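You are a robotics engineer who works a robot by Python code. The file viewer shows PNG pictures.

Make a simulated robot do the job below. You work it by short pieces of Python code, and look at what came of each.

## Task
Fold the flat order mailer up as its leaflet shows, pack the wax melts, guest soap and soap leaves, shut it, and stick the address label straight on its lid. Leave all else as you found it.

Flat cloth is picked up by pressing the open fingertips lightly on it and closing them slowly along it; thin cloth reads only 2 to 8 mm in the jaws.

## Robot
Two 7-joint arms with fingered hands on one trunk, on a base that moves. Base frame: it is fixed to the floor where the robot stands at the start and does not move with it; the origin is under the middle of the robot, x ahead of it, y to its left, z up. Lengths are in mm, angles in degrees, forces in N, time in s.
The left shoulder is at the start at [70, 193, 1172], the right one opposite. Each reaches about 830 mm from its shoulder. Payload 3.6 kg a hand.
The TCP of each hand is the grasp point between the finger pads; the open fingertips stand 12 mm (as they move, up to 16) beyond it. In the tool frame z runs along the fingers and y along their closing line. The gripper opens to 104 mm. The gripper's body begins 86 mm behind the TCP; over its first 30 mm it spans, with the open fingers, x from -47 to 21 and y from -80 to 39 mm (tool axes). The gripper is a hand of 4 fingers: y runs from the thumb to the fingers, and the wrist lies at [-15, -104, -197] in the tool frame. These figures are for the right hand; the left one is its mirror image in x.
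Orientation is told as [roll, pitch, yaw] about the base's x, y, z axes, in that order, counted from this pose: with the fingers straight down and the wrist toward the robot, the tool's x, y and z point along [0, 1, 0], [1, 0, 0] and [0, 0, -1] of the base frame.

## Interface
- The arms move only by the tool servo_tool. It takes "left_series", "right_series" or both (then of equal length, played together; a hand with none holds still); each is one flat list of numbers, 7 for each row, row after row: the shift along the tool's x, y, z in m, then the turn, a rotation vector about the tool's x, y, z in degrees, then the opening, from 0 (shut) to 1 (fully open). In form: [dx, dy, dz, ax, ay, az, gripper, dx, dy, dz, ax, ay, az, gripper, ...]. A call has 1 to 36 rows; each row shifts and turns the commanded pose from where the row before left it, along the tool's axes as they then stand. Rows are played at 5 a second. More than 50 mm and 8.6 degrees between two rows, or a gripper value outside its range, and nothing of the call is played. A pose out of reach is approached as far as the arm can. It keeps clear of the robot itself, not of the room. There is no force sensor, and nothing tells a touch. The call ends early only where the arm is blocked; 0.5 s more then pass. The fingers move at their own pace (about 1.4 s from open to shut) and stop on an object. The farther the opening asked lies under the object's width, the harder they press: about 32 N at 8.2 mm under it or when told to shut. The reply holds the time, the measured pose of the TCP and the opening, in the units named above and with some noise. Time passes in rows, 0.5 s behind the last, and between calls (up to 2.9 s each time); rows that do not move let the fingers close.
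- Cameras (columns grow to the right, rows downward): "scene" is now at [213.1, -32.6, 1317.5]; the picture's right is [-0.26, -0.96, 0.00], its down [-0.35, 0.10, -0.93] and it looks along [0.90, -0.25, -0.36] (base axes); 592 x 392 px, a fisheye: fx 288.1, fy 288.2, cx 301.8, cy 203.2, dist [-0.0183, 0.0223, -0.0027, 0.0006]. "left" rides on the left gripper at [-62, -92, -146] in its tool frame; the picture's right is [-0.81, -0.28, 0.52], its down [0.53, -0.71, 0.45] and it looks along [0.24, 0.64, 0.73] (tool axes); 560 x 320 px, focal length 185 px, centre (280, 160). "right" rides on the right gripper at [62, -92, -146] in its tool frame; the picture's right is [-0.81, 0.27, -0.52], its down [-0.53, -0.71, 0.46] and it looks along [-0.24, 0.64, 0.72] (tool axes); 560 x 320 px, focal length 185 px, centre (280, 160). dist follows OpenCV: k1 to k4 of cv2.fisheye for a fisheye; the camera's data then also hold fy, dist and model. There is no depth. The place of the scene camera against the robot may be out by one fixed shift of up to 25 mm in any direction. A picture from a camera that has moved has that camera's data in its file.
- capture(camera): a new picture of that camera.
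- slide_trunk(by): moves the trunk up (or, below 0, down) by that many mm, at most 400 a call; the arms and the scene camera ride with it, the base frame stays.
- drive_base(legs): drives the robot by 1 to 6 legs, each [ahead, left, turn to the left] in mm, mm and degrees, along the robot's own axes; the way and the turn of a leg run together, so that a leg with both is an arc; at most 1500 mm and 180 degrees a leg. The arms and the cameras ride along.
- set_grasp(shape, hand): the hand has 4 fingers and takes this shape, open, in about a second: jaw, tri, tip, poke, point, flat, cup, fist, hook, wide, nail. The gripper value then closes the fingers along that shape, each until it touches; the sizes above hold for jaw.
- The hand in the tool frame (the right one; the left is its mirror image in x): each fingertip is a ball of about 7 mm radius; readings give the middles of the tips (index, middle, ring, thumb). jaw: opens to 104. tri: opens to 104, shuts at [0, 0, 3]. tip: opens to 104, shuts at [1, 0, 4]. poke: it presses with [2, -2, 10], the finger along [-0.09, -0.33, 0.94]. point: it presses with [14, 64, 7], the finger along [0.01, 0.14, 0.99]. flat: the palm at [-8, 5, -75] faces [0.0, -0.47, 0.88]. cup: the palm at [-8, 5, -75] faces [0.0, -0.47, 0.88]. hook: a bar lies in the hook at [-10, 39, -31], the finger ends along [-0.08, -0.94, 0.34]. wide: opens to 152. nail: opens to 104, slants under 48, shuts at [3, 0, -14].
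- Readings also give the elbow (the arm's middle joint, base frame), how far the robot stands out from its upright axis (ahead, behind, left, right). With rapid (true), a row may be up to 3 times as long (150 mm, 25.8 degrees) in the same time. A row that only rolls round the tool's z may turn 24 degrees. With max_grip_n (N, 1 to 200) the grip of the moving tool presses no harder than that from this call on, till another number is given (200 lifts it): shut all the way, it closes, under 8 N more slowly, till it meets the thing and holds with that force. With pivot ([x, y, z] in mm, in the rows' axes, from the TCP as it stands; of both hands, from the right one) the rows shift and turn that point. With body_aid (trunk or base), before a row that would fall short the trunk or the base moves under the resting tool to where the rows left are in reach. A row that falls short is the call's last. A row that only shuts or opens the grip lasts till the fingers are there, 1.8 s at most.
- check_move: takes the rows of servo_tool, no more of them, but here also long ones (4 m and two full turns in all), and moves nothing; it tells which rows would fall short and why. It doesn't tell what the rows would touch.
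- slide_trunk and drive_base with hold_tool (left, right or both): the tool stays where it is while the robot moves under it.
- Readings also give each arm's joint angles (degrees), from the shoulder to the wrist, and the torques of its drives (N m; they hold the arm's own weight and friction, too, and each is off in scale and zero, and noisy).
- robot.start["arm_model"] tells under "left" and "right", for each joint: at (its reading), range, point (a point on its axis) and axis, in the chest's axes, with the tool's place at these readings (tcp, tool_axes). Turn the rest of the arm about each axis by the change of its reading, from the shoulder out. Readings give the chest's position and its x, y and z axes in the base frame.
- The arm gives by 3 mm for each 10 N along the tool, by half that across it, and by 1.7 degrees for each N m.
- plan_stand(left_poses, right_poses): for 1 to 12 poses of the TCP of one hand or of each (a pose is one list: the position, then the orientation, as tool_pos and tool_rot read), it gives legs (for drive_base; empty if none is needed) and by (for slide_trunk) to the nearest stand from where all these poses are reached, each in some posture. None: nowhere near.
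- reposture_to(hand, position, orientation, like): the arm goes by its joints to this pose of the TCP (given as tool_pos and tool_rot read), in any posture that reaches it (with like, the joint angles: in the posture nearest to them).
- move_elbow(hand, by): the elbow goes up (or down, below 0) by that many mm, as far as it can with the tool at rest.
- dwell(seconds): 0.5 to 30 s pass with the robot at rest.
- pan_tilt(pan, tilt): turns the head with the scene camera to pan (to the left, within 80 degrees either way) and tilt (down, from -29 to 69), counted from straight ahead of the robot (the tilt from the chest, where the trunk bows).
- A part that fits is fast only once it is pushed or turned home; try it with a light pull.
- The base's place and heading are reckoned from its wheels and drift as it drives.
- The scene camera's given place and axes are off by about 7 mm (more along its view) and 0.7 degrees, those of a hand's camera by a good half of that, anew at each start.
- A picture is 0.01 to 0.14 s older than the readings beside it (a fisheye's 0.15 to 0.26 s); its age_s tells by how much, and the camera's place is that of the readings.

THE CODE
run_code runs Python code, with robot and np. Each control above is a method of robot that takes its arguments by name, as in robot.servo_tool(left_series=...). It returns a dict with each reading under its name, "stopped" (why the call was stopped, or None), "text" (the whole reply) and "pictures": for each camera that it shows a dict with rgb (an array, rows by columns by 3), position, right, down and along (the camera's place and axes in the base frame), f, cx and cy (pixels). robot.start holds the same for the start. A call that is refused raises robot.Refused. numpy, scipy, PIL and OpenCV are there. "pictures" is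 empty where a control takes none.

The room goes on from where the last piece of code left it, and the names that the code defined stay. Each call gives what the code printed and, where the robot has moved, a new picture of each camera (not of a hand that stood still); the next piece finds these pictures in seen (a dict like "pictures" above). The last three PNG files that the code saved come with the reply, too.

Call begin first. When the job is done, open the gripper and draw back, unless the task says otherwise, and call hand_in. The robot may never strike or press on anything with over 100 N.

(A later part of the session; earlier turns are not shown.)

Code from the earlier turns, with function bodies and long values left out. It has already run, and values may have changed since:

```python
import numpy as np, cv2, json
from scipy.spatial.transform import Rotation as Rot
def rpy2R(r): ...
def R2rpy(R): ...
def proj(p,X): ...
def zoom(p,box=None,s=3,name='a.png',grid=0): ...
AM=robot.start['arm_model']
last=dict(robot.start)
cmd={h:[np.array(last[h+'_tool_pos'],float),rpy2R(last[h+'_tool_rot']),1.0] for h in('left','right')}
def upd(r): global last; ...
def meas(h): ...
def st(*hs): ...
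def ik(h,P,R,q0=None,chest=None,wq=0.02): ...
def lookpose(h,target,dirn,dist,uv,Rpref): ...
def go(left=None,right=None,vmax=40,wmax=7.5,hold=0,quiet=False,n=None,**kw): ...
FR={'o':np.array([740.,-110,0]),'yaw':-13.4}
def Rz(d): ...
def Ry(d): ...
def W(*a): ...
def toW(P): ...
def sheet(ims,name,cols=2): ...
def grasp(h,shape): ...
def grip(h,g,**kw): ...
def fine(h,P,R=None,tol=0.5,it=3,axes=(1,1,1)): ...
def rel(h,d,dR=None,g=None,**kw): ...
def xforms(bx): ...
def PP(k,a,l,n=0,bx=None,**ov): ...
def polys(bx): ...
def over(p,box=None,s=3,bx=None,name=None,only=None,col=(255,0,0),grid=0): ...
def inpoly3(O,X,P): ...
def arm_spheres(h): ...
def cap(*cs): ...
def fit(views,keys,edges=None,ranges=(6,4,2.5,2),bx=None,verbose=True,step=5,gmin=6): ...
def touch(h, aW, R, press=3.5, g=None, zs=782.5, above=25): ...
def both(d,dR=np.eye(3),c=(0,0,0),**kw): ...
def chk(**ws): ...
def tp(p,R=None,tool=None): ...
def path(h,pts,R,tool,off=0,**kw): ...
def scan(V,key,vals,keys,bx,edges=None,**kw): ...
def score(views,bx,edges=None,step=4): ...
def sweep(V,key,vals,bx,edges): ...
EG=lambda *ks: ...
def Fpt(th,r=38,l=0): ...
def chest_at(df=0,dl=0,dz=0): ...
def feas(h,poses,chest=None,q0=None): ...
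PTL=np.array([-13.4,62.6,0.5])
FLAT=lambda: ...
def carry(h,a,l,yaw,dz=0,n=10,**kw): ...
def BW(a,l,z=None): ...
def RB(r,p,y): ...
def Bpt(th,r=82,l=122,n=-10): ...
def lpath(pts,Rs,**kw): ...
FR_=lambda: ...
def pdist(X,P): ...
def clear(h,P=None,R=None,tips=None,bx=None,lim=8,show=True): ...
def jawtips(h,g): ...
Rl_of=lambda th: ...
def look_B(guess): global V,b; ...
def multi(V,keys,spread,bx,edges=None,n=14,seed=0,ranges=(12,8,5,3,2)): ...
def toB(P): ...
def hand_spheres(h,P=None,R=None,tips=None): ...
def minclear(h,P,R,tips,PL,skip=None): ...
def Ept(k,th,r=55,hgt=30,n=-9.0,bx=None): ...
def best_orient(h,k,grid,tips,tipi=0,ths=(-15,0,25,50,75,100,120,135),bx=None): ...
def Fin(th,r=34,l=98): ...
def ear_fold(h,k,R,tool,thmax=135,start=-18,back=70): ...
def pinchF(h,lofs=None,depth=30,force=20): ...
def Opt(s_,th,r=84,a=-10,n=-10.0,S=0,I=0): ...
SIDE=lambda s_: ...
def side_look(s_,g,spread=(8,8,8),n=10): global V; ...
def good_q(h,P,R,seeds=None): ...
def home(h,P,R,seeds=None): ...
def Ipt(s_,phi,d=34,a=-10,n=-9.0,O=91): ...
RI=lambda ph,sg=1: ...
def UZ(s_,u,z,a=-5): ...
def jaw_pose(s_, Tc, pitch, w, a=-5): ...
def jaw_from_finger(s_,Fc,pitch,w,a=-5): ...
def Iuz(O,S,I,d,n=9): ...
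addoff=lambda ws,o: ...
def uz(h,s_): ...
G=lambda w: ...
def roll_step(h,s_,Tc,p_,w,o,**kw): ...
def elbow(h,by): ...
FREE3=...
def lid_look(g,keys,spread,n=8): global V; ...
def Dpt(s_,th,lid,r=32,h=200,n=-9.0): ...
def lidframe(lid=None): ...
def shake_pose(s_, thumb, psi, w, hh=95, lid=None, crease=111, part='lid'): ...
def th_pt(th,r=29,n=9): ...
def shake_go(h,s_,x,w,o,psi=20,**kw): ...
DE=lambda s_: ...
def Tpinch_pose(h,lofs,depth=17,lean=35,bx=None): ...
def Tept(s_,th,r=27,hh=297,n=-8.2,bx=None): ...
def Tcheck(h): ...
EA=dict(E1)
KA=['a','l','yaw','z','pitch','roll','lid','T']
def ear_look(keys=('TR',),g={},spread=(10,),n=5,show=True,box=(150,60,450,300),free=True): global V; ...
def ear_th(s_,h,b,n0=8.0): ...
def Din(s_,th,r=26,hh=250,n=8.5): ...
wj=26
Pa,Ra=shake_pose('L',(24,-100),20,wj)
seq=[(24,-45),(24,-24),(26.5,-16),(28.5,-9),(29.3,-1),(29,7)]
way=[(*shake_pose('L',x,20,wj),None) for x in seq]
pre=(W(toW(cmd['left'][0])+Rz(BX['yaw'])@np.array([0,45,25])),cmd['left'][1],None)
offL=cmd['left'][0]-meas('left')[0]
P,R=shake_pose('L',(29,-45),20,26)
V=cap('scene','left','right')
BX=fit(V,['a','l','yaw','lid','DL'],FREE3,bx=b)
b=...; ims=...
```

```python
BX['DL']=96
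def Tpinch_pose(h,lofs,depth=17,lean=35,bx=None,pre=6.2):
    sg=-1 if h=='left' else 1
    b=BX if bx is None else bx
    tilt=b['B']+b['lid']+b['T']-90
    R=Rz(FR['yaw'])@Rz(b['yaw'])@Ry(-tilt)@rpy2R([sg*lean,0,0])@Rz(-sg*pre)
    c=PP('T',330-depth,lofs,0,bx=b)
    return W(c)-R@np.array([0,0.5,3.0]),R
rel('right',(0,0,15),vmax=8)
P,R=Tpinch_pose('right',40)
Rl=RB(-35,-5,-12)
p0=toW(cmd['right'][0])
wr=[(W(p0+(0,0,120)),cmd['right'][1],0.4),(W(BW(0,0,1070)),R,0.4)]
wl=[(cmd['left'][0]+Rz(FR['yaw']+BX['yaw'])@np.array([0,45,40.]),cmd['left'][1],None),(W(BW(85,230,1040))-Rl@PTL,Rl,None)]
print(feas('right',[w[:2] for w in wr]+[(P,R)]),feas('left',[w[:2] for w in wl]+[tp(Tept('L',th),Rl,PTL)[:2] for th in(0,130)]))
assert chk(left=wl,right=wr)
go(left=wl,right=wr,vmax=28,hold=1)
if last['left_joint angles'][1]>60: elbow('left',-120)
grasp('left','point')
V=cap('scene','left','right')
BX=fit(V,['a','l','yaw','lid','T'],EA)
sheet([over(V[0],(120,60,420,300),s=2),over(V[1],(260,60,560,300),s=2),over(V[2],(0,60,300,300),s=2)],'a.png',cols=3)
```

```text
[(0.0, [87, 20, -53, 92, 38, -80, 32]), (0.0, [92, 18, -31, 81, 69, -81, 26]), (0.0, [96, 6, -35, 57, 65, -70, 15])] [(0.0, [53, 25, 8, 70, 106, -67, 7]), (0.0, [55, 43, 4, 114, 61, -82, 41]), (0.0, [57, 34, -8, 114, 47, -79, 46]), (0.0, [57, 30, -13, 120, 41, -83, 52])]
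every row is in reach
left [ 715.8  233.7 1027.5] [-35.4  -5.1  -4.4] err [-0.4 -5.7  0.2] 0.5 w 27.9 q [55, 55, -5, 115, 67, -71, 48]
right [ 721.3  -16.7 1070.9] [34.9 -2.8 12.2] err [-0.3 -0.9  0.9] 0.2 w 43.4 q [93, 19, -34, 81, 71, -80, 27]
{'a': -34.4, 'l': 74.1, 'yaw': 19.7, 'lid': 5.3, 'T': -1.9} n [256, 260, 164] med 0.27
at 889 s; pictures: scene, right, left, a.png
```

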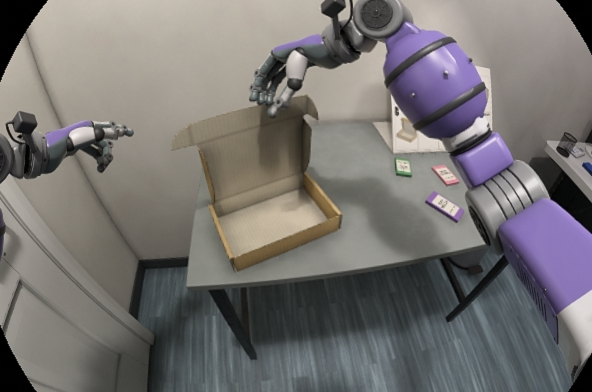

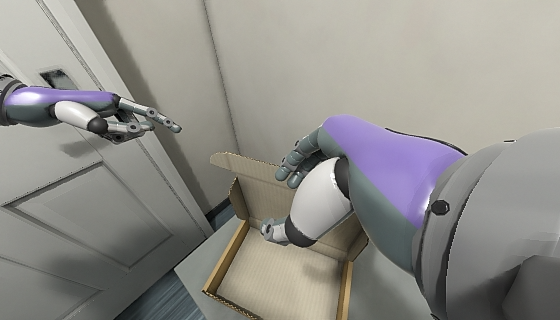

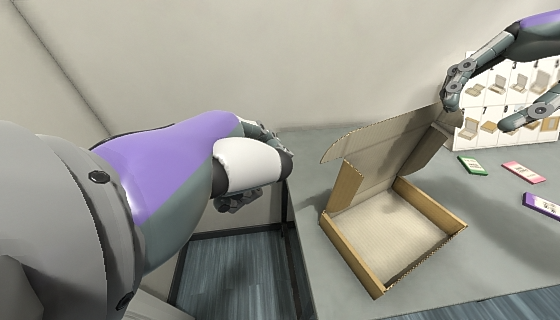

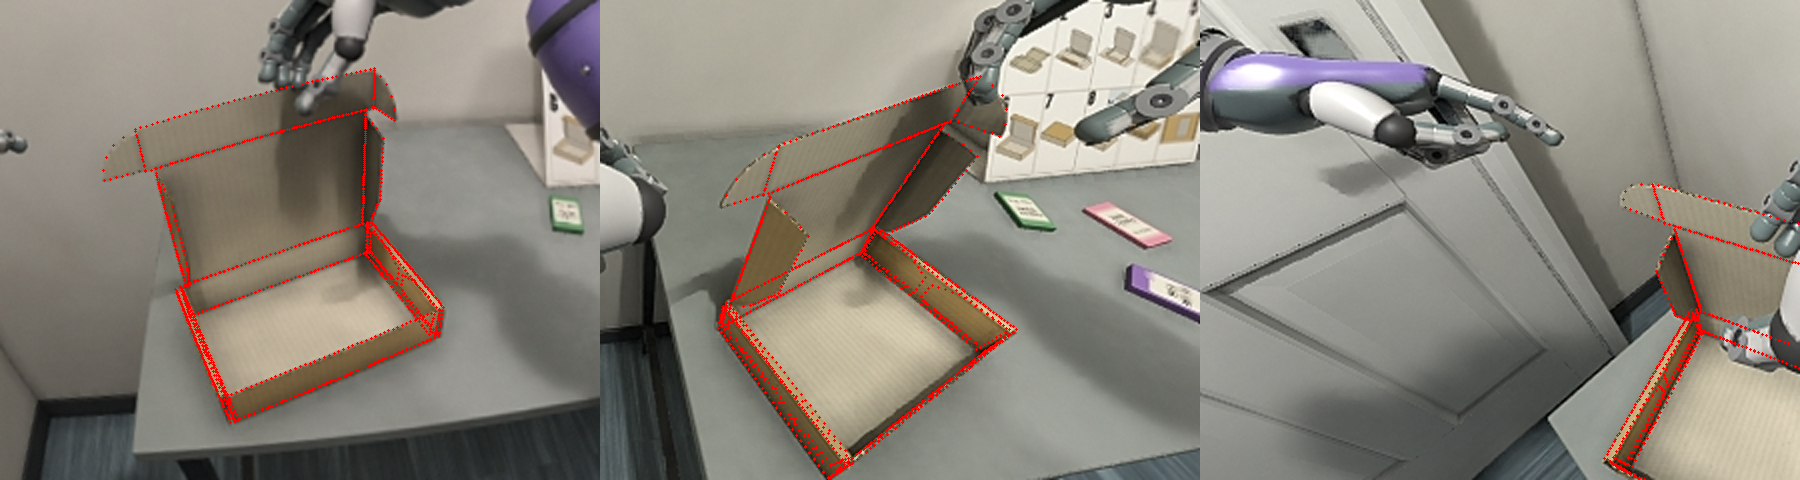

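```python
print(toW(last['left_elbow']),last['stands out'])
elbow('left',-80); print(toW(last['left_elbow'])); st('left')
P,R=Tpinch_pose('right',40)
go(right=[(P+np.array([0,0,50.]),R,0.3)],vmax=20,hold=2,quiet=True)
fine('right',P+np.array([0,0,48.]),R,tol=0.7)
rel('right',(0,0,-48),vmax=10,hold=1); print(fine('right',P,R,tol=0.7), toW(P))
grip('right',0.0,max_grip_n=200,hold=2); st('right'); print(last['right_fingertips'],last['left_fingertips'])
V=cap('scene','left','right')
b=multi(V,KA,[4,4,2,1,1,1,2,4],BX,EA,n=4,ranges=(8,5,3,2)); BX.update(b); Tcheck('right')
sheet([over(V[0],(120,60,420,300),s=2),over(V[1],(260,60,560,300),s=2),over(V[2],(0,60,300,300),s=2)],'a.png',cols=3)
```

```text
[-453.3  521.7 1019. ] [681.0, 260.0, 524.0, 355.0]
left [58, 26, 14, 115, 50, -98, 31]
[-399.3  405.   939.5]
left [ 715.7  234.1 1027.7] [-35.1  -5.1  -4.5] err [-0.5 -5.3  0.4] 0.3 w 0.0 q [58, 26, 14, 115, 50, -98, 31]
[  21.9  136.5 1018.3] [  22.4  135.  1019. ]
right [ 789.8   33.3 1018.1] [34.9 -3.6 12.6] err [-0.9 -0.5 -0.9] 0.3 w 0.0 q [96, 6, -37, 58, 67, -69, 15]
[[7.2, 4.3, 4.0], [-9.3, 2.9, 3.4], [-28.4, -0.4, -0.3], [1.4, -6.9, 1.9]] [[-13.8, 63.2, 0.4], [9.8, -7.8, -58.4], [24.8, -9.0, -62.3], [-17.1, 30.9, -26.7]]
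score 13968
{'a': -40.5, 'l': 70.6, 'yaw': 19.9, 'z': 1.6, 'pitch': 0.8, 'roll': -0.4, 'lid': 4.6, 'T': -5.5} n [267, 209, 79] med 0.47
right tips in T frame [[315.6, 47.3, -2.5], [306.6, 33.5, -3.7], [298.3, 15.6, -3.1], [312.4, 40.4, 7.8]]
at 899 s; pictures: scene, right, a.png
```

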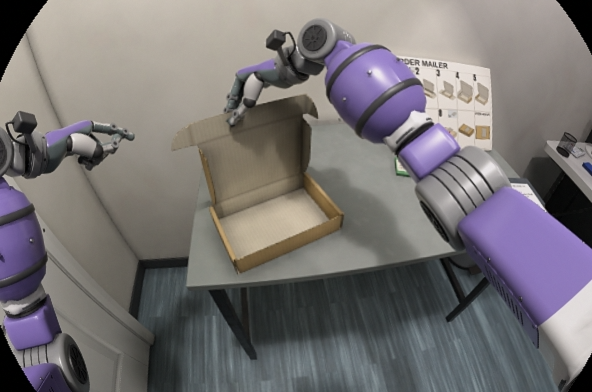

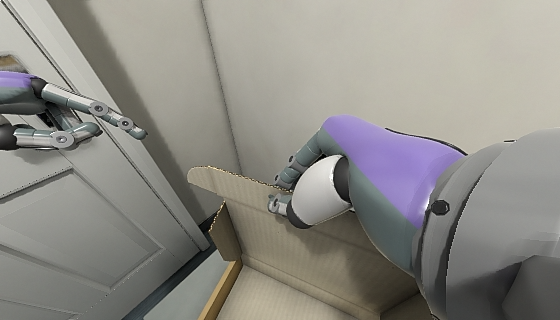

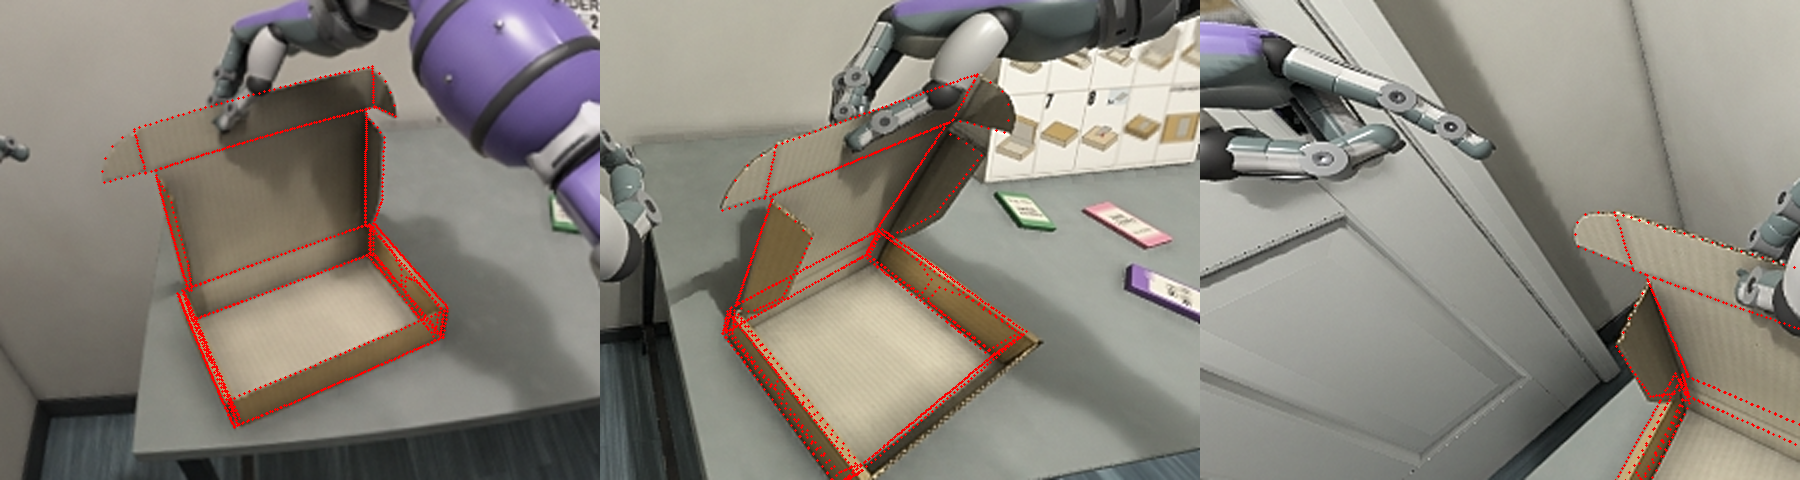

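```python
for F in (80,84,88,92): print(F,round(score(V,dict(BX,F=F),{'F':[1]})),end='; ')
b=multi(V,KA+['F'],[4,4,2,2,2,1,2,4,6],dict(BX,z=3,pitch=2,a=BX['a']-3),EA,n=10,ranges=(8,5,3,2))
sheet([over(V[0],(190,160,360,290),s=5,bx=b),over(V[1],(300,160,500,310),s=4,bx=b)],'a.png')
```

```text
80 726; 84 1404; 88 2531; 92 2397; score 15557
{'a': -49.7, 'l': 66.7, 'yaw': 19.1, 'z': 2.1, 'pitch': 1.3, 'roll': -0.7, 'lid': 1.7, 'T': -2.1, 'F': 100.5} n [231, 247, 84] med 0.34
at 899 s; pictures: a.png
```

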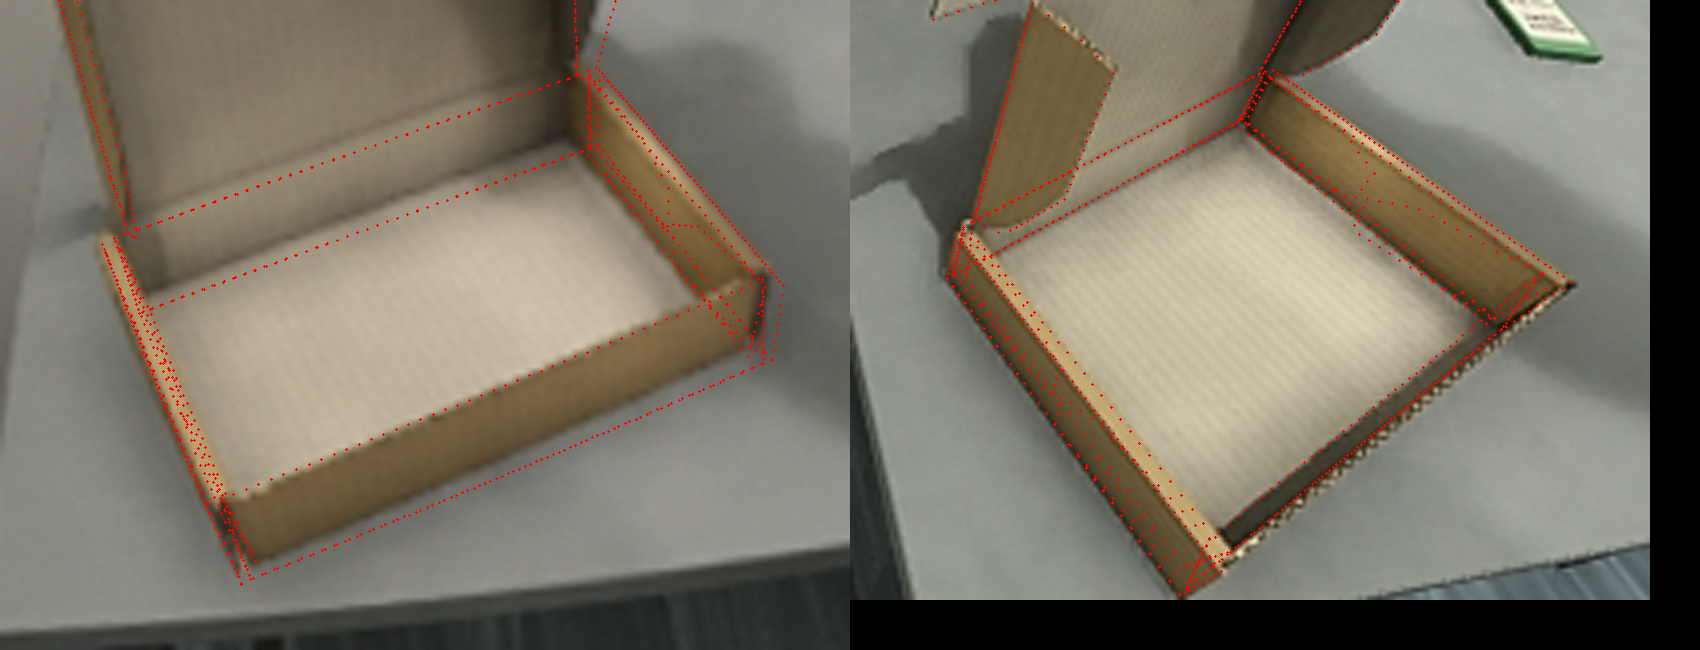

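```python
b=multi(V,KA,[4,4,1,3,2,1,2,4],dict(BX,z=7,pitch=4.5,a=BX['a']-7,l=BX['l']-3,lid=5),EA,n=12,ranges=(8,5,3,2))
sheet([over(V[0],(190,160,360,290),s=5,bx=b),over(V[1],(300,160,500,310),s=4,bx=b)],'a.png')
```

```text
score 14592
{'a': -48.5, 'l': 67.1, 'yaw': 19.0, 'z': 1.9, 'pitch': 1.3, 'roll': -0.7, 'lid': 2.4, 'T': -3.6} n [188, 232, 85] med 0.3
at 899 s; pictures: a.png
```

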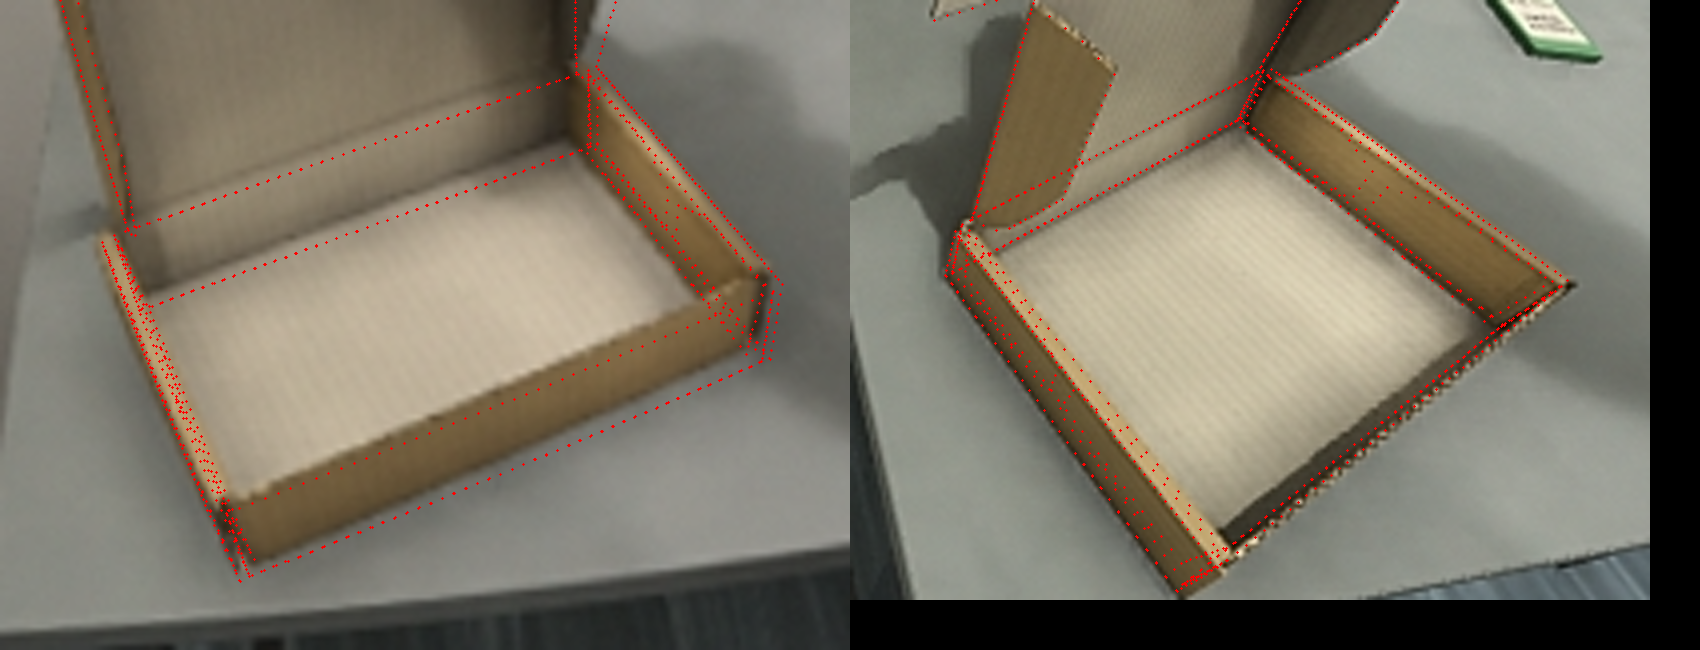

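```python
upd(robot.dwell(seconds=1.0))
V=cap('scene','left','right')
b=multi(V,KA,[4,4,1,3,2,1,2,4],b,EA,n=8,ranges=(8,5,3,2)); BX.update(b); Tcheck('right'); print(last['right_fingertips'])
sheet([over(V[0],(160,90,360,290),s=4,bx=b),over(V[1],(300,110,500,310),s=4,bx=b)],'a.png')
```

```text
score 16352
{'a': -53.7, 'l': 66.9, 'yaw': 17.3, 'z': 4.5, 'pitch': 2.3, 'roll': -1.0, 'lid': 2.6, 'T': -3.7} n [254, 240, 84] med 0.25
right tips in T frame [[315.3, 47.4, -3.0], [308.0, 35.4, -3.2], [299.0, 18.0, -3.8], [311.7, 41.5, 7.7]]
[[6.1, 4.8, 4.1], [-7.6, 2.1, 2.9], [-26.7, -1.2, 0.0], [1.6, -7.1, 2.8]]
at 900 s; pictures: scene, a.png
```

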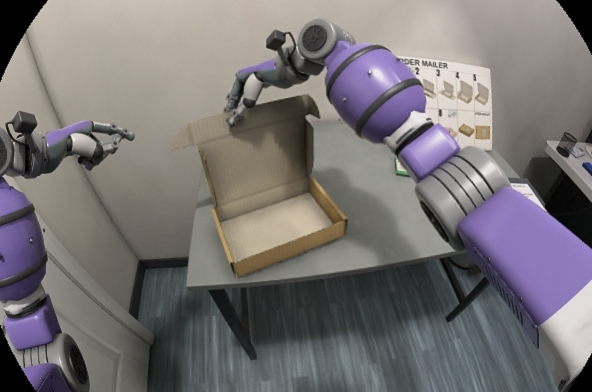

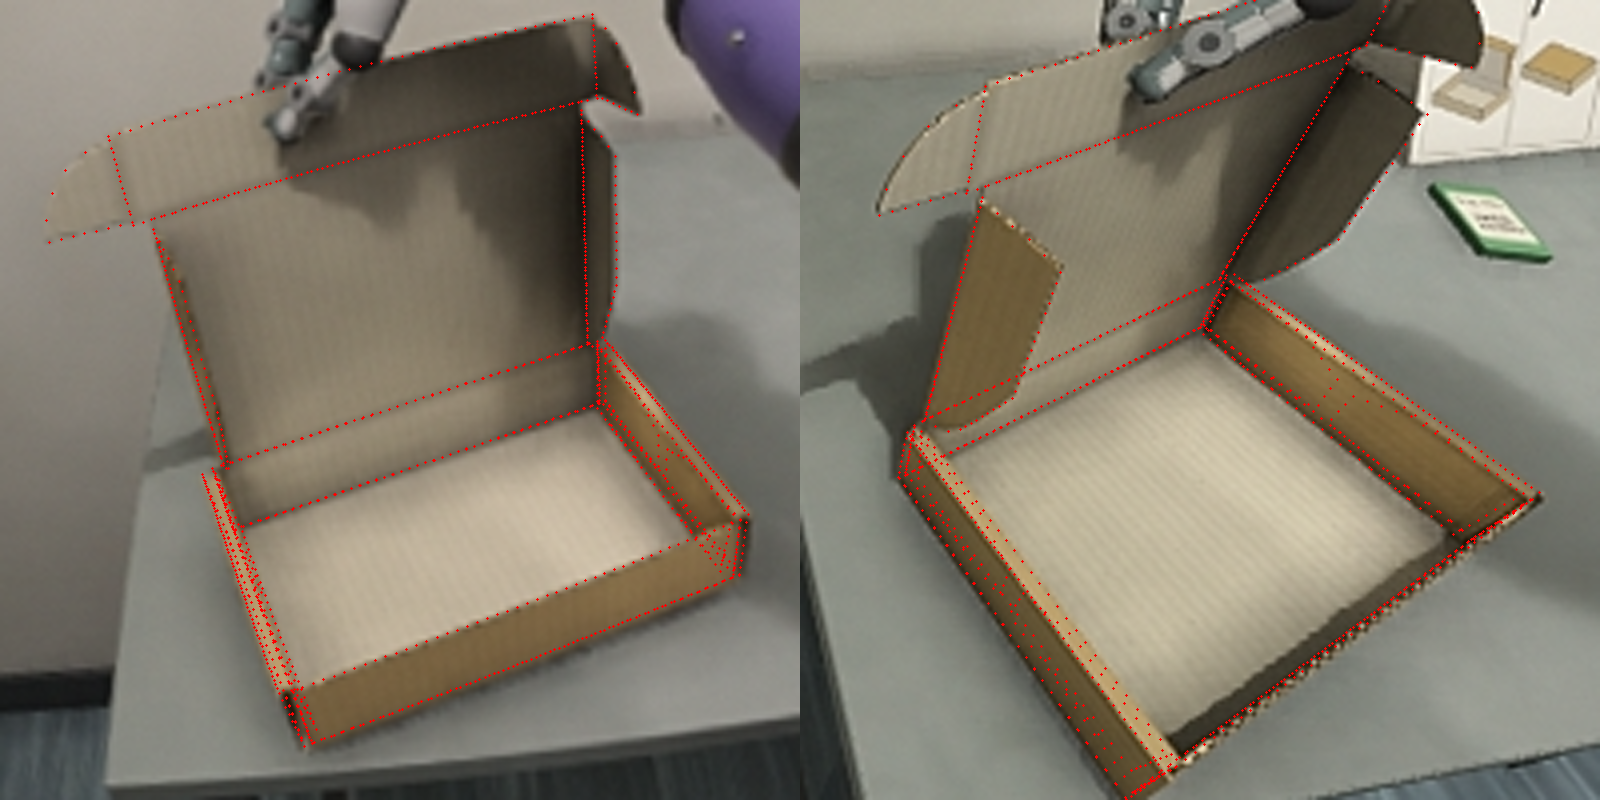

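```python
Rl=RB(-35,-5,-12); PTl=np.array(last['left_fingertips'][0])
p0=Tept('L',-28)
path('left',[p0+Rz(BX['yaw'])@np.array([0,45,55]),p0+Rz(BX['yaw'])@np.array([0,8,45])],Rl,PTl,vmax=25,hold=1)
path('left',[p0],Rl,PTl,vmax=10,hold=1)
PTl=np.array(last['left_fingertips'][0]); Pp=W(p0)-Rl@PTl
fine('left',Pp,Rl); oL=cmd['left'][0]-Pp; print(oL,PTl); clear('left')
path('left',[Tept('L',th,r=r_) for th,r_ in((-20,27),(-10,27),(0,27),(12,27),(24,28),(36,29),(48,30),(60,30),(72,30))],Rl,PTl,off=oL,vmax=6,hold=3)
def ear_fit(s_,h=None,g=None,rng=None):
    global V
    k='T'+s_; V=cap('scene','left','right')
    b=multi(V,KA,[3,3,2,1,1,1,1,3],BX,{kk:v for kk,v in EA.items() if kk!=k},n=3,ranges=(8,5,3,2))
    if h is not None:
        e=ear_th(s_,h,b); print('by fingertip',np.round(e,1)); rng=np.arange(e[0]-10,e[0]+10,1.5)
    b[k]=sweep(V,k,rng,b,{k:range(6)}); b=fit(V,[k],{k:range(6)},bx=b,ranges=(3,2)); BX.update(b); return b
b=ear_fit('L','left')
ims=[over(V[2],(140,120,280,260),s=4)]
path('left',[Tept('L',th,r=28) for th in(70,80,90,100)],Rl,PTl,off=oL,vmax=5,hold=3)
b=ear_fit('L','left')
ims+=[over(V[2],(140,120,280,260),s=4)]; sheet(ims,'a.png')
```

```text
[ 0.2  2.9 -1. ] [-13.8  63.2   0.4]
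left {}
score 14620
{'a': -47.3, 'l': 58.7, 'yaw': 23.9, 'z': 5.0, 'pitch': 2.9, 'roll': -0.7, 'lid': 3.1, 'T': -5.5} n [240, 219, 69] med 0.36
by fingertip [ 56.5  25.2 300. ]
TL 50.957030231048215 961 2nd 485
{'TL': 53.4} n [16, 7, 18] med 0.29
score 14886
{'a': -47.0, 'l': 62.1, 'yaw': 22.8, 'z': 3.6, 'pitch': 2.2, 'roll': -0.4, 'lid': 3.1, 'T': -5.5} n [246, 216, 68] med 0.31
by fingertip [ 99.8  30.7 298.6]
TL 103.30967135465345 1249 2nd 611
{'TL': 102.5} n [11, 12, 17] med 0.4
at 910 s; pictures: scene, left, a.png
```

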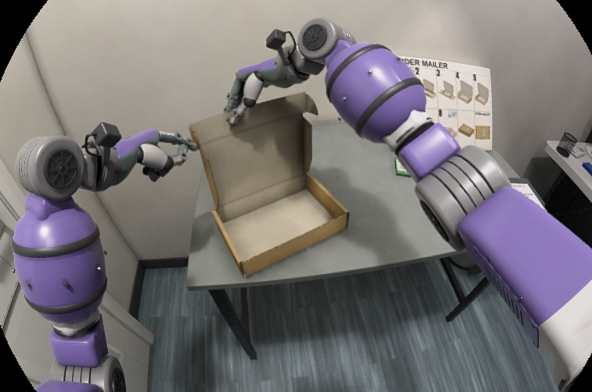

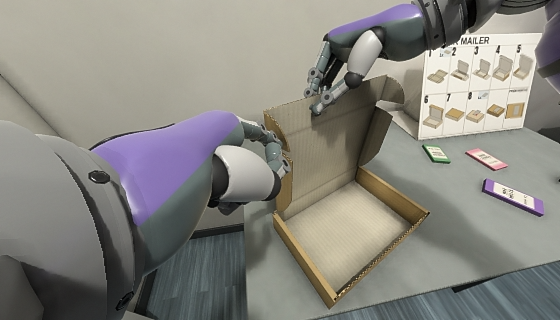

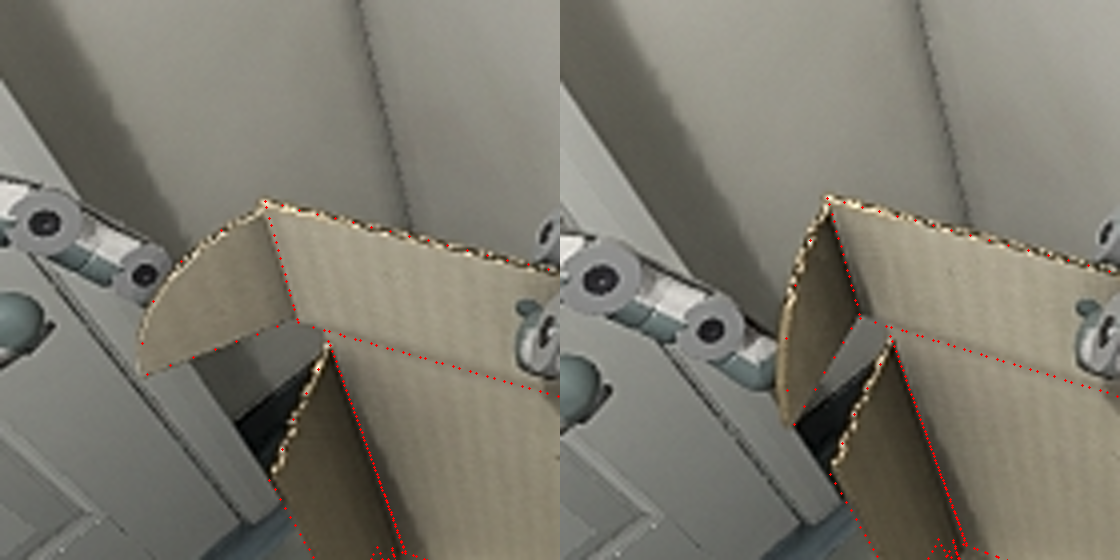

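```python
path('left',[Tept('L',th,r=27) for th in(106,113,119,124)],Rl,PTl,off=oL,vmax=3,hold=3)
b=ear_fit('L','left')
ims=[over(V[2],(140,120,280,260),s=4)]
path('left',[Tept('L',th,r=28) for th in (115,100,85,70,55)],Rl,PTl,off=oL,vmax=6,hold=4)
b=ear_fit('L',rng=np.arange(70,100,1.5))
ims+=[over(V[2],(140,120,280,260),s=4),over(V[1],(220,80,360,220),s=4),over(V[0],(165,100,235,170),s=8)]; sheet(ims,'a.png')
```

```text
score 13442
{'a': -40.3, 'l': 65.7, 'yaw': 21.6, 'z': 0.6, 'pitch': -1.1, 'roll': -0.5, 'lid': 2.2, 'T': -6.6} n [247, 187, 52] med 0.32
by fingertip [120.9  26.8 297.5]
TL 125.90864096379262 964 2nd 395
{'TL': 125.9} n [10, 11, 15] med 0.7
score 14874
{'a': -45.3, 'l': 64.6, 'yaw': 21.2, 'z': 2.3, 'pitch': 1.1, 'roll': -0.7, 'lid': 2.6, 'T': -4.7} n [240, 215, 70] med 0.35
TL 82.0 1332 2nd 607
{'TL': 82.3} n [18, 17, 17] med 0.51
at 915 s; pictures: scene, left, a.png
```

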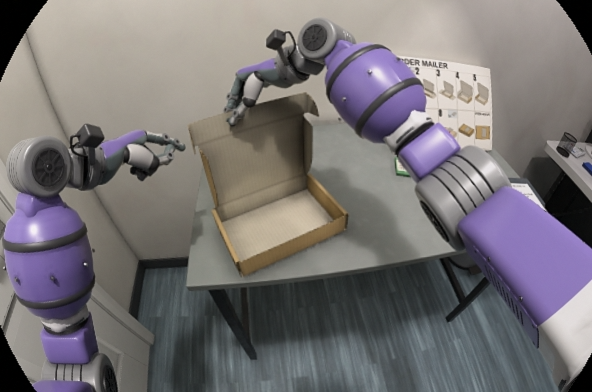

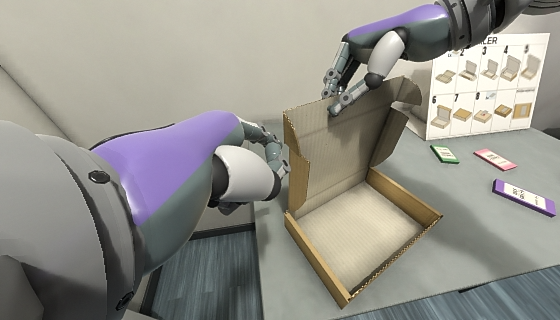

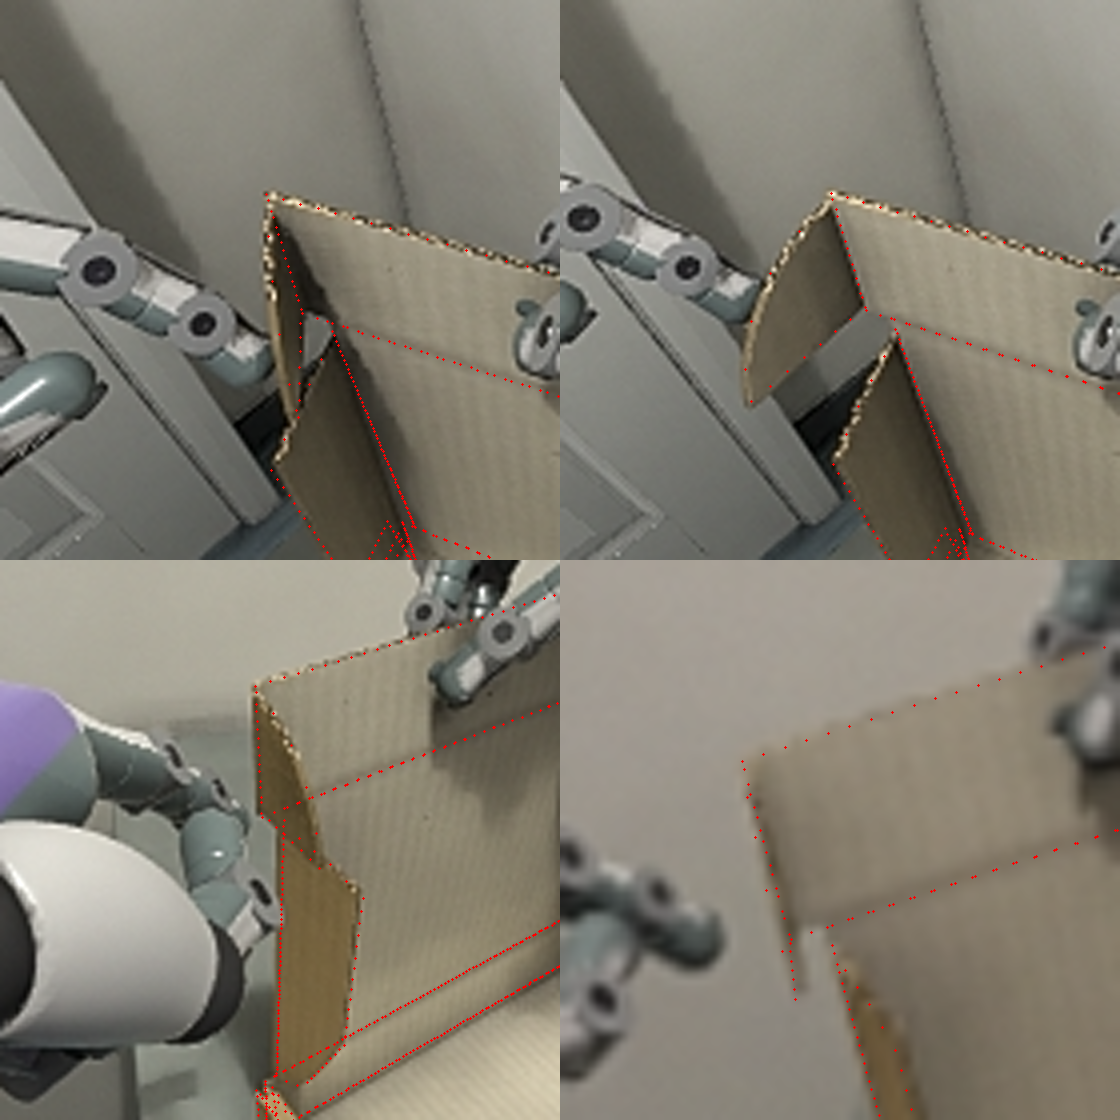

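```python
def findlook(h,tgtW,dirW,dists,uvs,rolls=range(0,360,15),tips=None,minc=18,top_n=6,other=True):
    res=[]; tips=last[h+'_fingertips'] if tips is None else tips
    oh='right' if h=='left' else 'left'; so=np.vstack([hand_spheres(oh),arm_spheres(oh)])
    dirb=Rz(FR['yaw'])@np.array(dirW,float); dirb/=np.linalg.norm(dirb); PL=polys(BX); rg=np.array(AM[h]['range'])
    q0=np.array(last[h+'_joint angles'])
    for dist in dists:
        for uv in uvs:
            P0,Rb=lookpose(h,W(tgtW),dirb,dist,uv,cmd[h][1])
            for ro in rolls:
                M=Rot.from_rotvec(dirb*np.radians(ro)).as_matrix(); c=W(tgtW)
                P=c+M@(P0-c); R=M@Rb
                sp=hand_spheres(h,P,R,tips); X=toW(sp[:,:3])
                d=X[:,2]-sp[:,3]-780.5; dx=np.maximum(np.maximum(-176-X[:,0],X[:,1]-262),0); d=np.where(dx>0,np.hypot(np.maximum(X[:,2]-780.5,0),dx)-sp[:,3],d)
                if d.min()<minc: continue
                c1=minclear(h,P,R,tips,PL)[0]
                if c1<minc: continue
                c2=(np.linalg.norm(sp[:,None,:3]-so[None,:,:3],axis=2)-sp[:,None,3]-so[None,:,3]).min()
                if c2<25: continue
                q,e=ik(h,P,R,q0)
                mg=np.minimum(q-rg[:,0],rg[:,1]-q).min()
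                if e>1 or mg<6: continue
                res.append((np.abs(q-q0).sum()-mg,dist,uv,ro,round(float(d.min())),c1,round(c2),q.round().astype(int).tolist(),P,R))
    res.sort(key=lambda r:r[0])
    for r in res[:top_n]: print(round(r[0]),r[1:8],toW(r[8]),R2rpy(r[9]))
    return res
tg=PP('base',-79,120,25); dW=Rz(BX['yaw'])@np.array([1,0,-0.25])
res=findlook('left',tg,dW,(75,),((470,160),(450,230),(420,260),(440,90),(380,250)))
```

```text
196 (75, (380, 250), 75, 56, 32.5, 114, [48, 24, -52, 105, -51, -49, 20]) [-51.2 144.6 866.6] [ 68.4 -23.2 -67.2]
197 (75, (470, 160), 75, 52, 21.2, 108, [51, 27, -65, 105, -76, -89, 43]) [-108.9  232.   912.8] [ 77.5 -44.5 -43.5]
198 (75, (450, 230), 75, 54, 45.7, 82, [52, 29, -64, 106, -72, -67, 40]) [-74.8 174.7 912.2] [ 81.1 -35.6 -64.4]
199 (75, (380, 250), 90, 56, 28.5, 128, [52, 23, -56, 103, -40, -51, 2]) [-47.4 125.4 853.1] [ 71.5  -8.9 -71.7]
200 (75, (380, 250), 60, 55, 27.3, 100, [47, 27, -53, 105, -62, -52, 43]) [-57.3 166.  874.9] [ 63.5 -37.1 -61. ]
201 (75, (440, 90), 90, 52, 34.3, 127, [54, 23, -66, 103, -69, -100, 29]) [-123.1  251.6  903.7] [ 78.2 -33.5 -30.5]
at 915 s; pictures: none, as the robot has not moved
```

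```python
dW=Rz(BX['yaw'])@np.array([1,0,-0.9]); tg=PP('base',-79,120,35)
res=findlook('left',tg,dW,(70,90),((470,160),(450,230),(420,260),(440,90),(380,250),(400,280),(480,250)))
st('left')
```

```text
138 (90, (470, 160), 45, 92, 28.5, 129, [50, 25, -50, 113, -45, -90, 34]) [-97.9 258.2 874.1] [ 46.4 -28.7 -19.4]
139 (70, (470, 160), 45, 74, 27.1, 135, [50, 24, -49, 108, -45, -87, 36]) [-84.  263.6 860.7] [ 46.4 -28.7 -19.4]
149 (90, (380, 250), 60, 57, 21.9, 102, [50, 22, -42, 107, -11, -56, 4]) [-48.  152.1 834.3] [ 39.2 -16.8 -55.1]
153 (70, (470, 160), 30, 67, 47.2, 167, [47, 24, -47, 109, -47, -93, 48]) [-108.1  281.   842.8] [ 34.2 -32.5  -3.1]
154 (90, (470, 160), 30, 80, 66.9, 167, [46, 24, -48, 113, -47, -96, 46]) [-121.9  275.7  856.2] [ 34.2 -32.5  -3.1]
154 (90, (380, 250), 75, 36, 31.2, 116, [56, 22, -47, 104, -2, -59, -9]) [-48.6 130.2 824.9] [ 43.2  -6.3 -65.9]
left [693.3 148.7 993.2] [-35.2  -5.   -6.9] err [ 1.  -4.   3.9] 0.3 w 0.1 q [54, 19, 4, 120, 41, -93, 36]
at 915 s; pictures: none, as the robot has not moved
```

```python
from scipy.spatial.transform import Slerp
def pathclear(h,way,tips=None,n=8,bx=None,extra_sp=None):
    tips=last[h+'_fingertips'] if tips is None else tips; PL=polys(BX if bx is None else bx)
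    oh='right' if h=='left' else 'left'; so=np.vstack([hand_spheres(oh),arm_spheres(oh)])
    p,R=cmd[h][0],cmd[h][1]; out=[]
    for w in way:
        p2=p if w[0] is None else w[0]; R2=R if w[1] is None else w[1]
        sl=Slerp([0,1],Rot.from_matrix([R,R2])); m=[(99,None),99,999]
        for t in np.linspace(0,1,n+1)[1:]:
            P_=p*(1-t)+p2*t; R_=sl(t).as_matrix(); c=minclear(h,P_,R_,tips,PL)
            if c[0]<m[0][0]: m[0]=c
            sp=hand_spheres(h,P_,R_,tips); X=toW(sp[:,:3]); d=X[:,2]-sp[:,3]-780.5
            dx=np.maximum(np.maximum(-176-X[:,0],X[:,1]-262),0); d=np.where(dx>0,np.hypot(np.maximum(X[:,2]-780.5,0),dx)-sp[:,3],d)
            m[1]=min(m[1],round(float(d.min())))
            m[2]=min(m[2],round(float((np.linalg.norm(sp[:,None,:3]-so[None,:,:3],axis=2)-sp[:,None,3]-so[None,:,3]).min())))
        out.append(m); p,R=p2,R2
    print(h,'box/table/other:',out); return out
Pk,Rk=res[1][8],res[1][9]
away=Rz(FR['yaw'])@np.array([0,60,0.])
way=[(cmd['left'][0]+away,cmd['left'][1],None),(Pk+away+np.array([0,0,60.]),Rk,None),(Pk+np.array([0,0,30.]),Rk,None),(Pk,Rk,None)]
pc=pathclear('left',way)
if min(m[0][0] for m in pc)>12 and chk(left=way):
    go(left=way,vmax=22,hold=3)
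    V=cap('scene','left','right')
    sheet([zoom(V[1],(400,80,540,240),6,None),over(V[1],(400,80,540,240),6)],'a.png')
```

```text
left box/table/other: [[(22.3, 'TL'), 99, 97], [(59.9, 'TL'), 99, 147], [(26.8, 'DL'), 99, 115], [(26.8, 'DL'), 74, 118]]
every row is in reach
left [711.4 177.9 863.1] [ 45.9 -28.8 -19.3] err [-2.3 -2.5  2.4] 0.4 w 0.1 q [46, 21, -44, 109, -48, -83, 32]
at 920 s; pictures: scene, left, a.png
```

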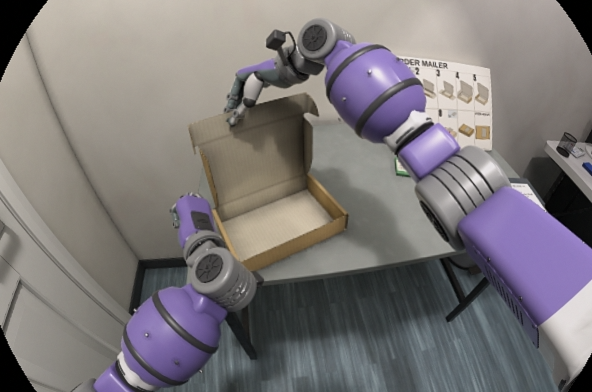

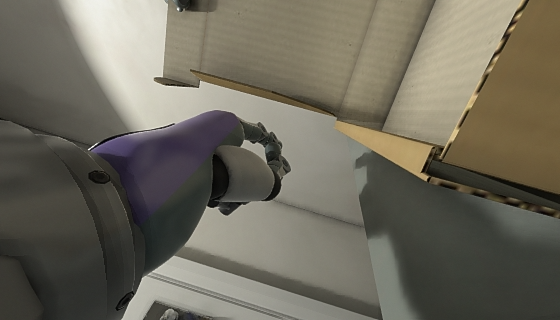

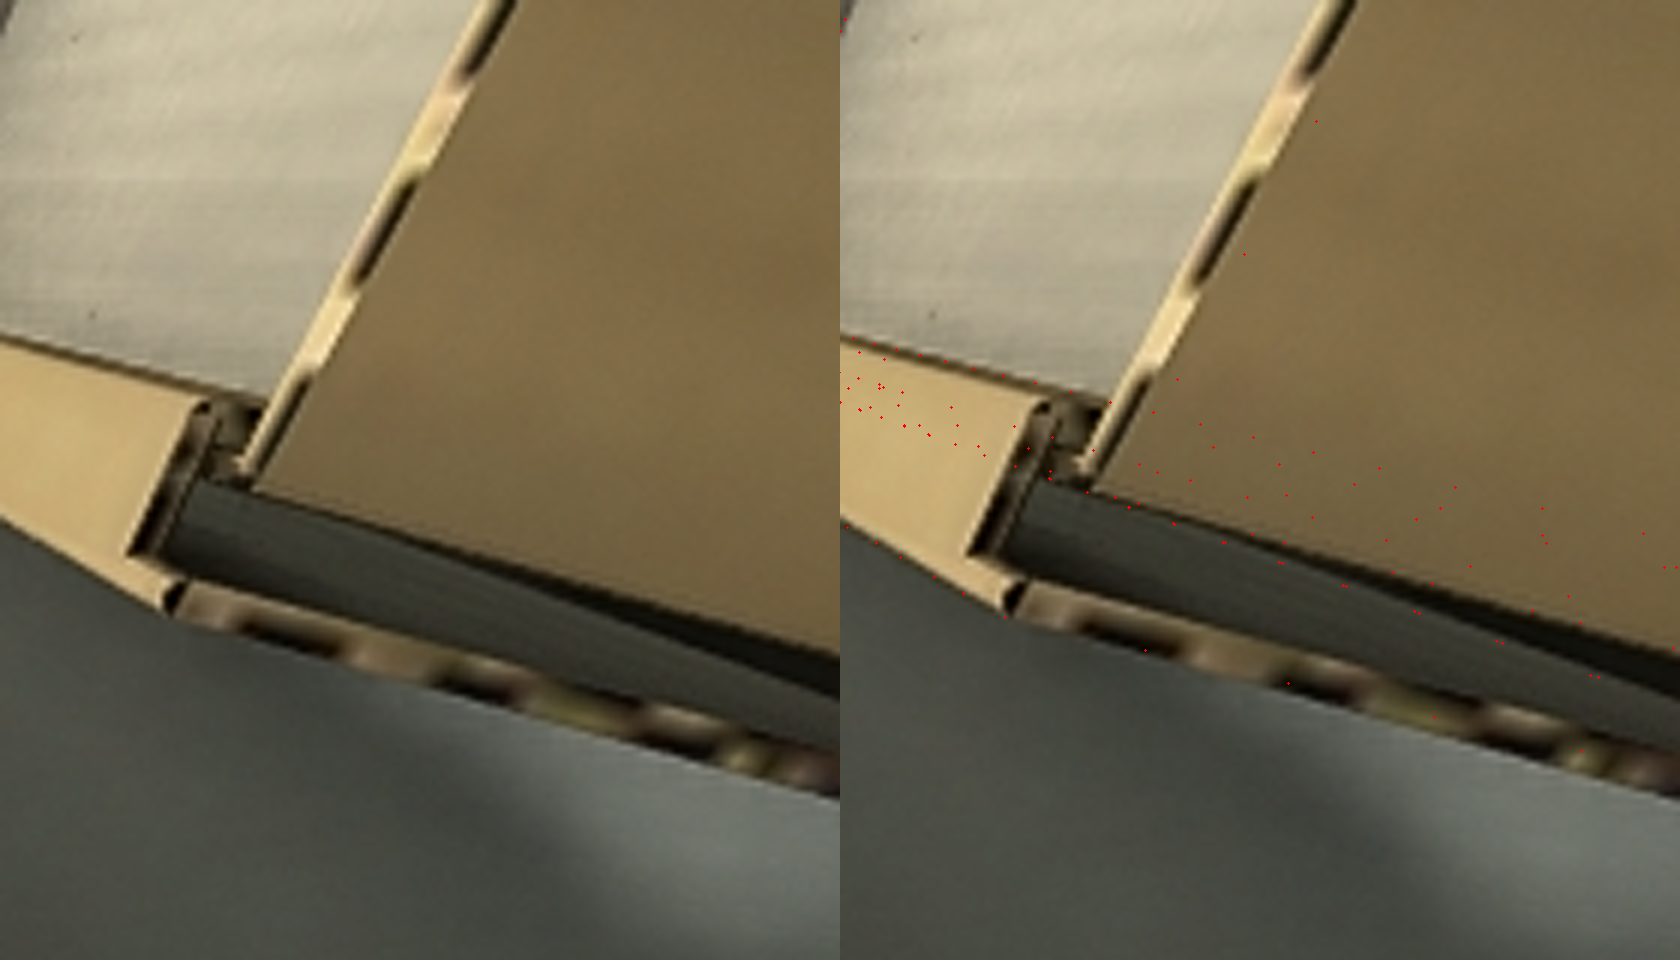

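```python
def rect(p,panel,origin,ex,ey,xr,yr,s=12,bx=None,tick=5):
    R,t=xforms(BX if bx is None else bx)[panel]
    xs=np.arange(xr[0],xr[1],1/s)+.5/s; ys=np.arange(yr[1],yr[0],-1/s)-.5/s
    X,Y=np.meshgrid(xs,ys); Q=np.array(origin,float)+X.ravel()[:,None]*np.array(ex,float)+Y.ravel()[:,None]*np.array(ey,float)
    uv=np.nan_to_num(proj(p,W(Q@R.T+t)),nan=-10).astype(np.float32).reshape(len(ys),len(xs),2)
    o=cv2.remap(np.ascontiguousarray(p['rgb']),uv[...,0],uv[...,1],cv2.INTER_CUBIC)
    for x in range(int(np.ceil(xr[0]/tick))*tick,int(xr[1])+1,tick):
        cv2.putText(o,str(x),(int((x-xr[0])*s)-12,12),0,0.4,(255,0,0),1)
        for y in range(int(np.ceil(yr[0]/tick))*tick,int(yr[1])+1,tick): cv2.circle(o,(int((x-xr[0])*s),int((yr[1]-y)*s)),1,(255,0,0),-1)
    for y in range(int(np.ceil(yr[0]/tick))*tick,int(yr[1])+1,tick): cv2.putText(o,str(y),(2,int((yr[1]-y)*s)+4),0,0.4,(255,0,0),1)
    return o
print('cam in box',toB(toW(V[1]['position'])))
b=fit(V,KA,EA,bx=BX)
sheet([rect(V[1],'base',(-79.5,0,0),(0,-1,0),(0,0,1),(-135,-100),(0,58),s=14,bx=b),over(V[1],(130,40,350,150),4,b)],'a.png')
```

```text
cam in box [-126.9  115.6   86.7]
{'a': -48.0, 'l': 62.5, 'yaw': 21.3, 'z': 4.0, 'pitch': 2.1, 'roll': -0.6, 'lid': 2.8, 'T': -2.7} n [220, 107, 83] med 0.26
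at 920 s; pictures: a.png
```

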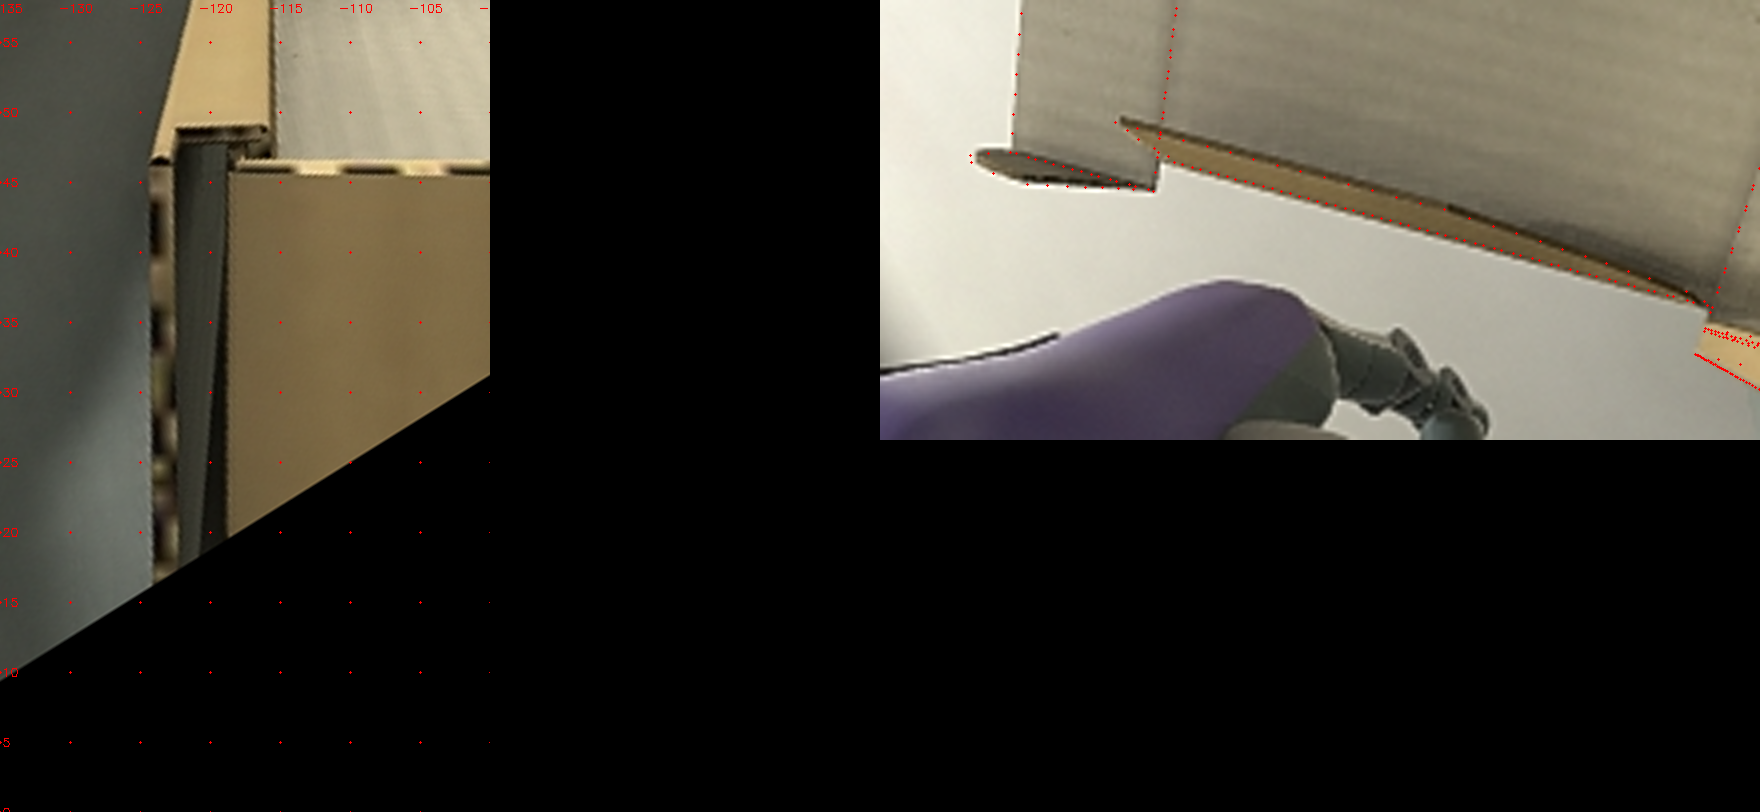

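```python
BX.update(b)
def ear_rect(p,s_,bx=None,s=12):
    sg=1 if s_=='L' else -1
    # plane through the ear's straight edge: from (285.5, n=0) to (289, n=40)
    return rect(p,'T',(285.5,0,0),(0,sg,0),(3.5/40,0,1),(100,135),(-8,48),s=s,bx=bx)
sheet([ear_rect(V[1],'L',s=14),ear_rect(V[2],'L',s=14),ear_rect(V[0],'L',s=14)],'a.png',cols=3)
print(fit(V,['TL'],{'TL':range(6)},ranges=(3,2))['TL'])
```

```text
{'TL': 82.8} n [18, 18, 17] med 0.51
82.75501809296625
at 920 s; pictures: a.png
```

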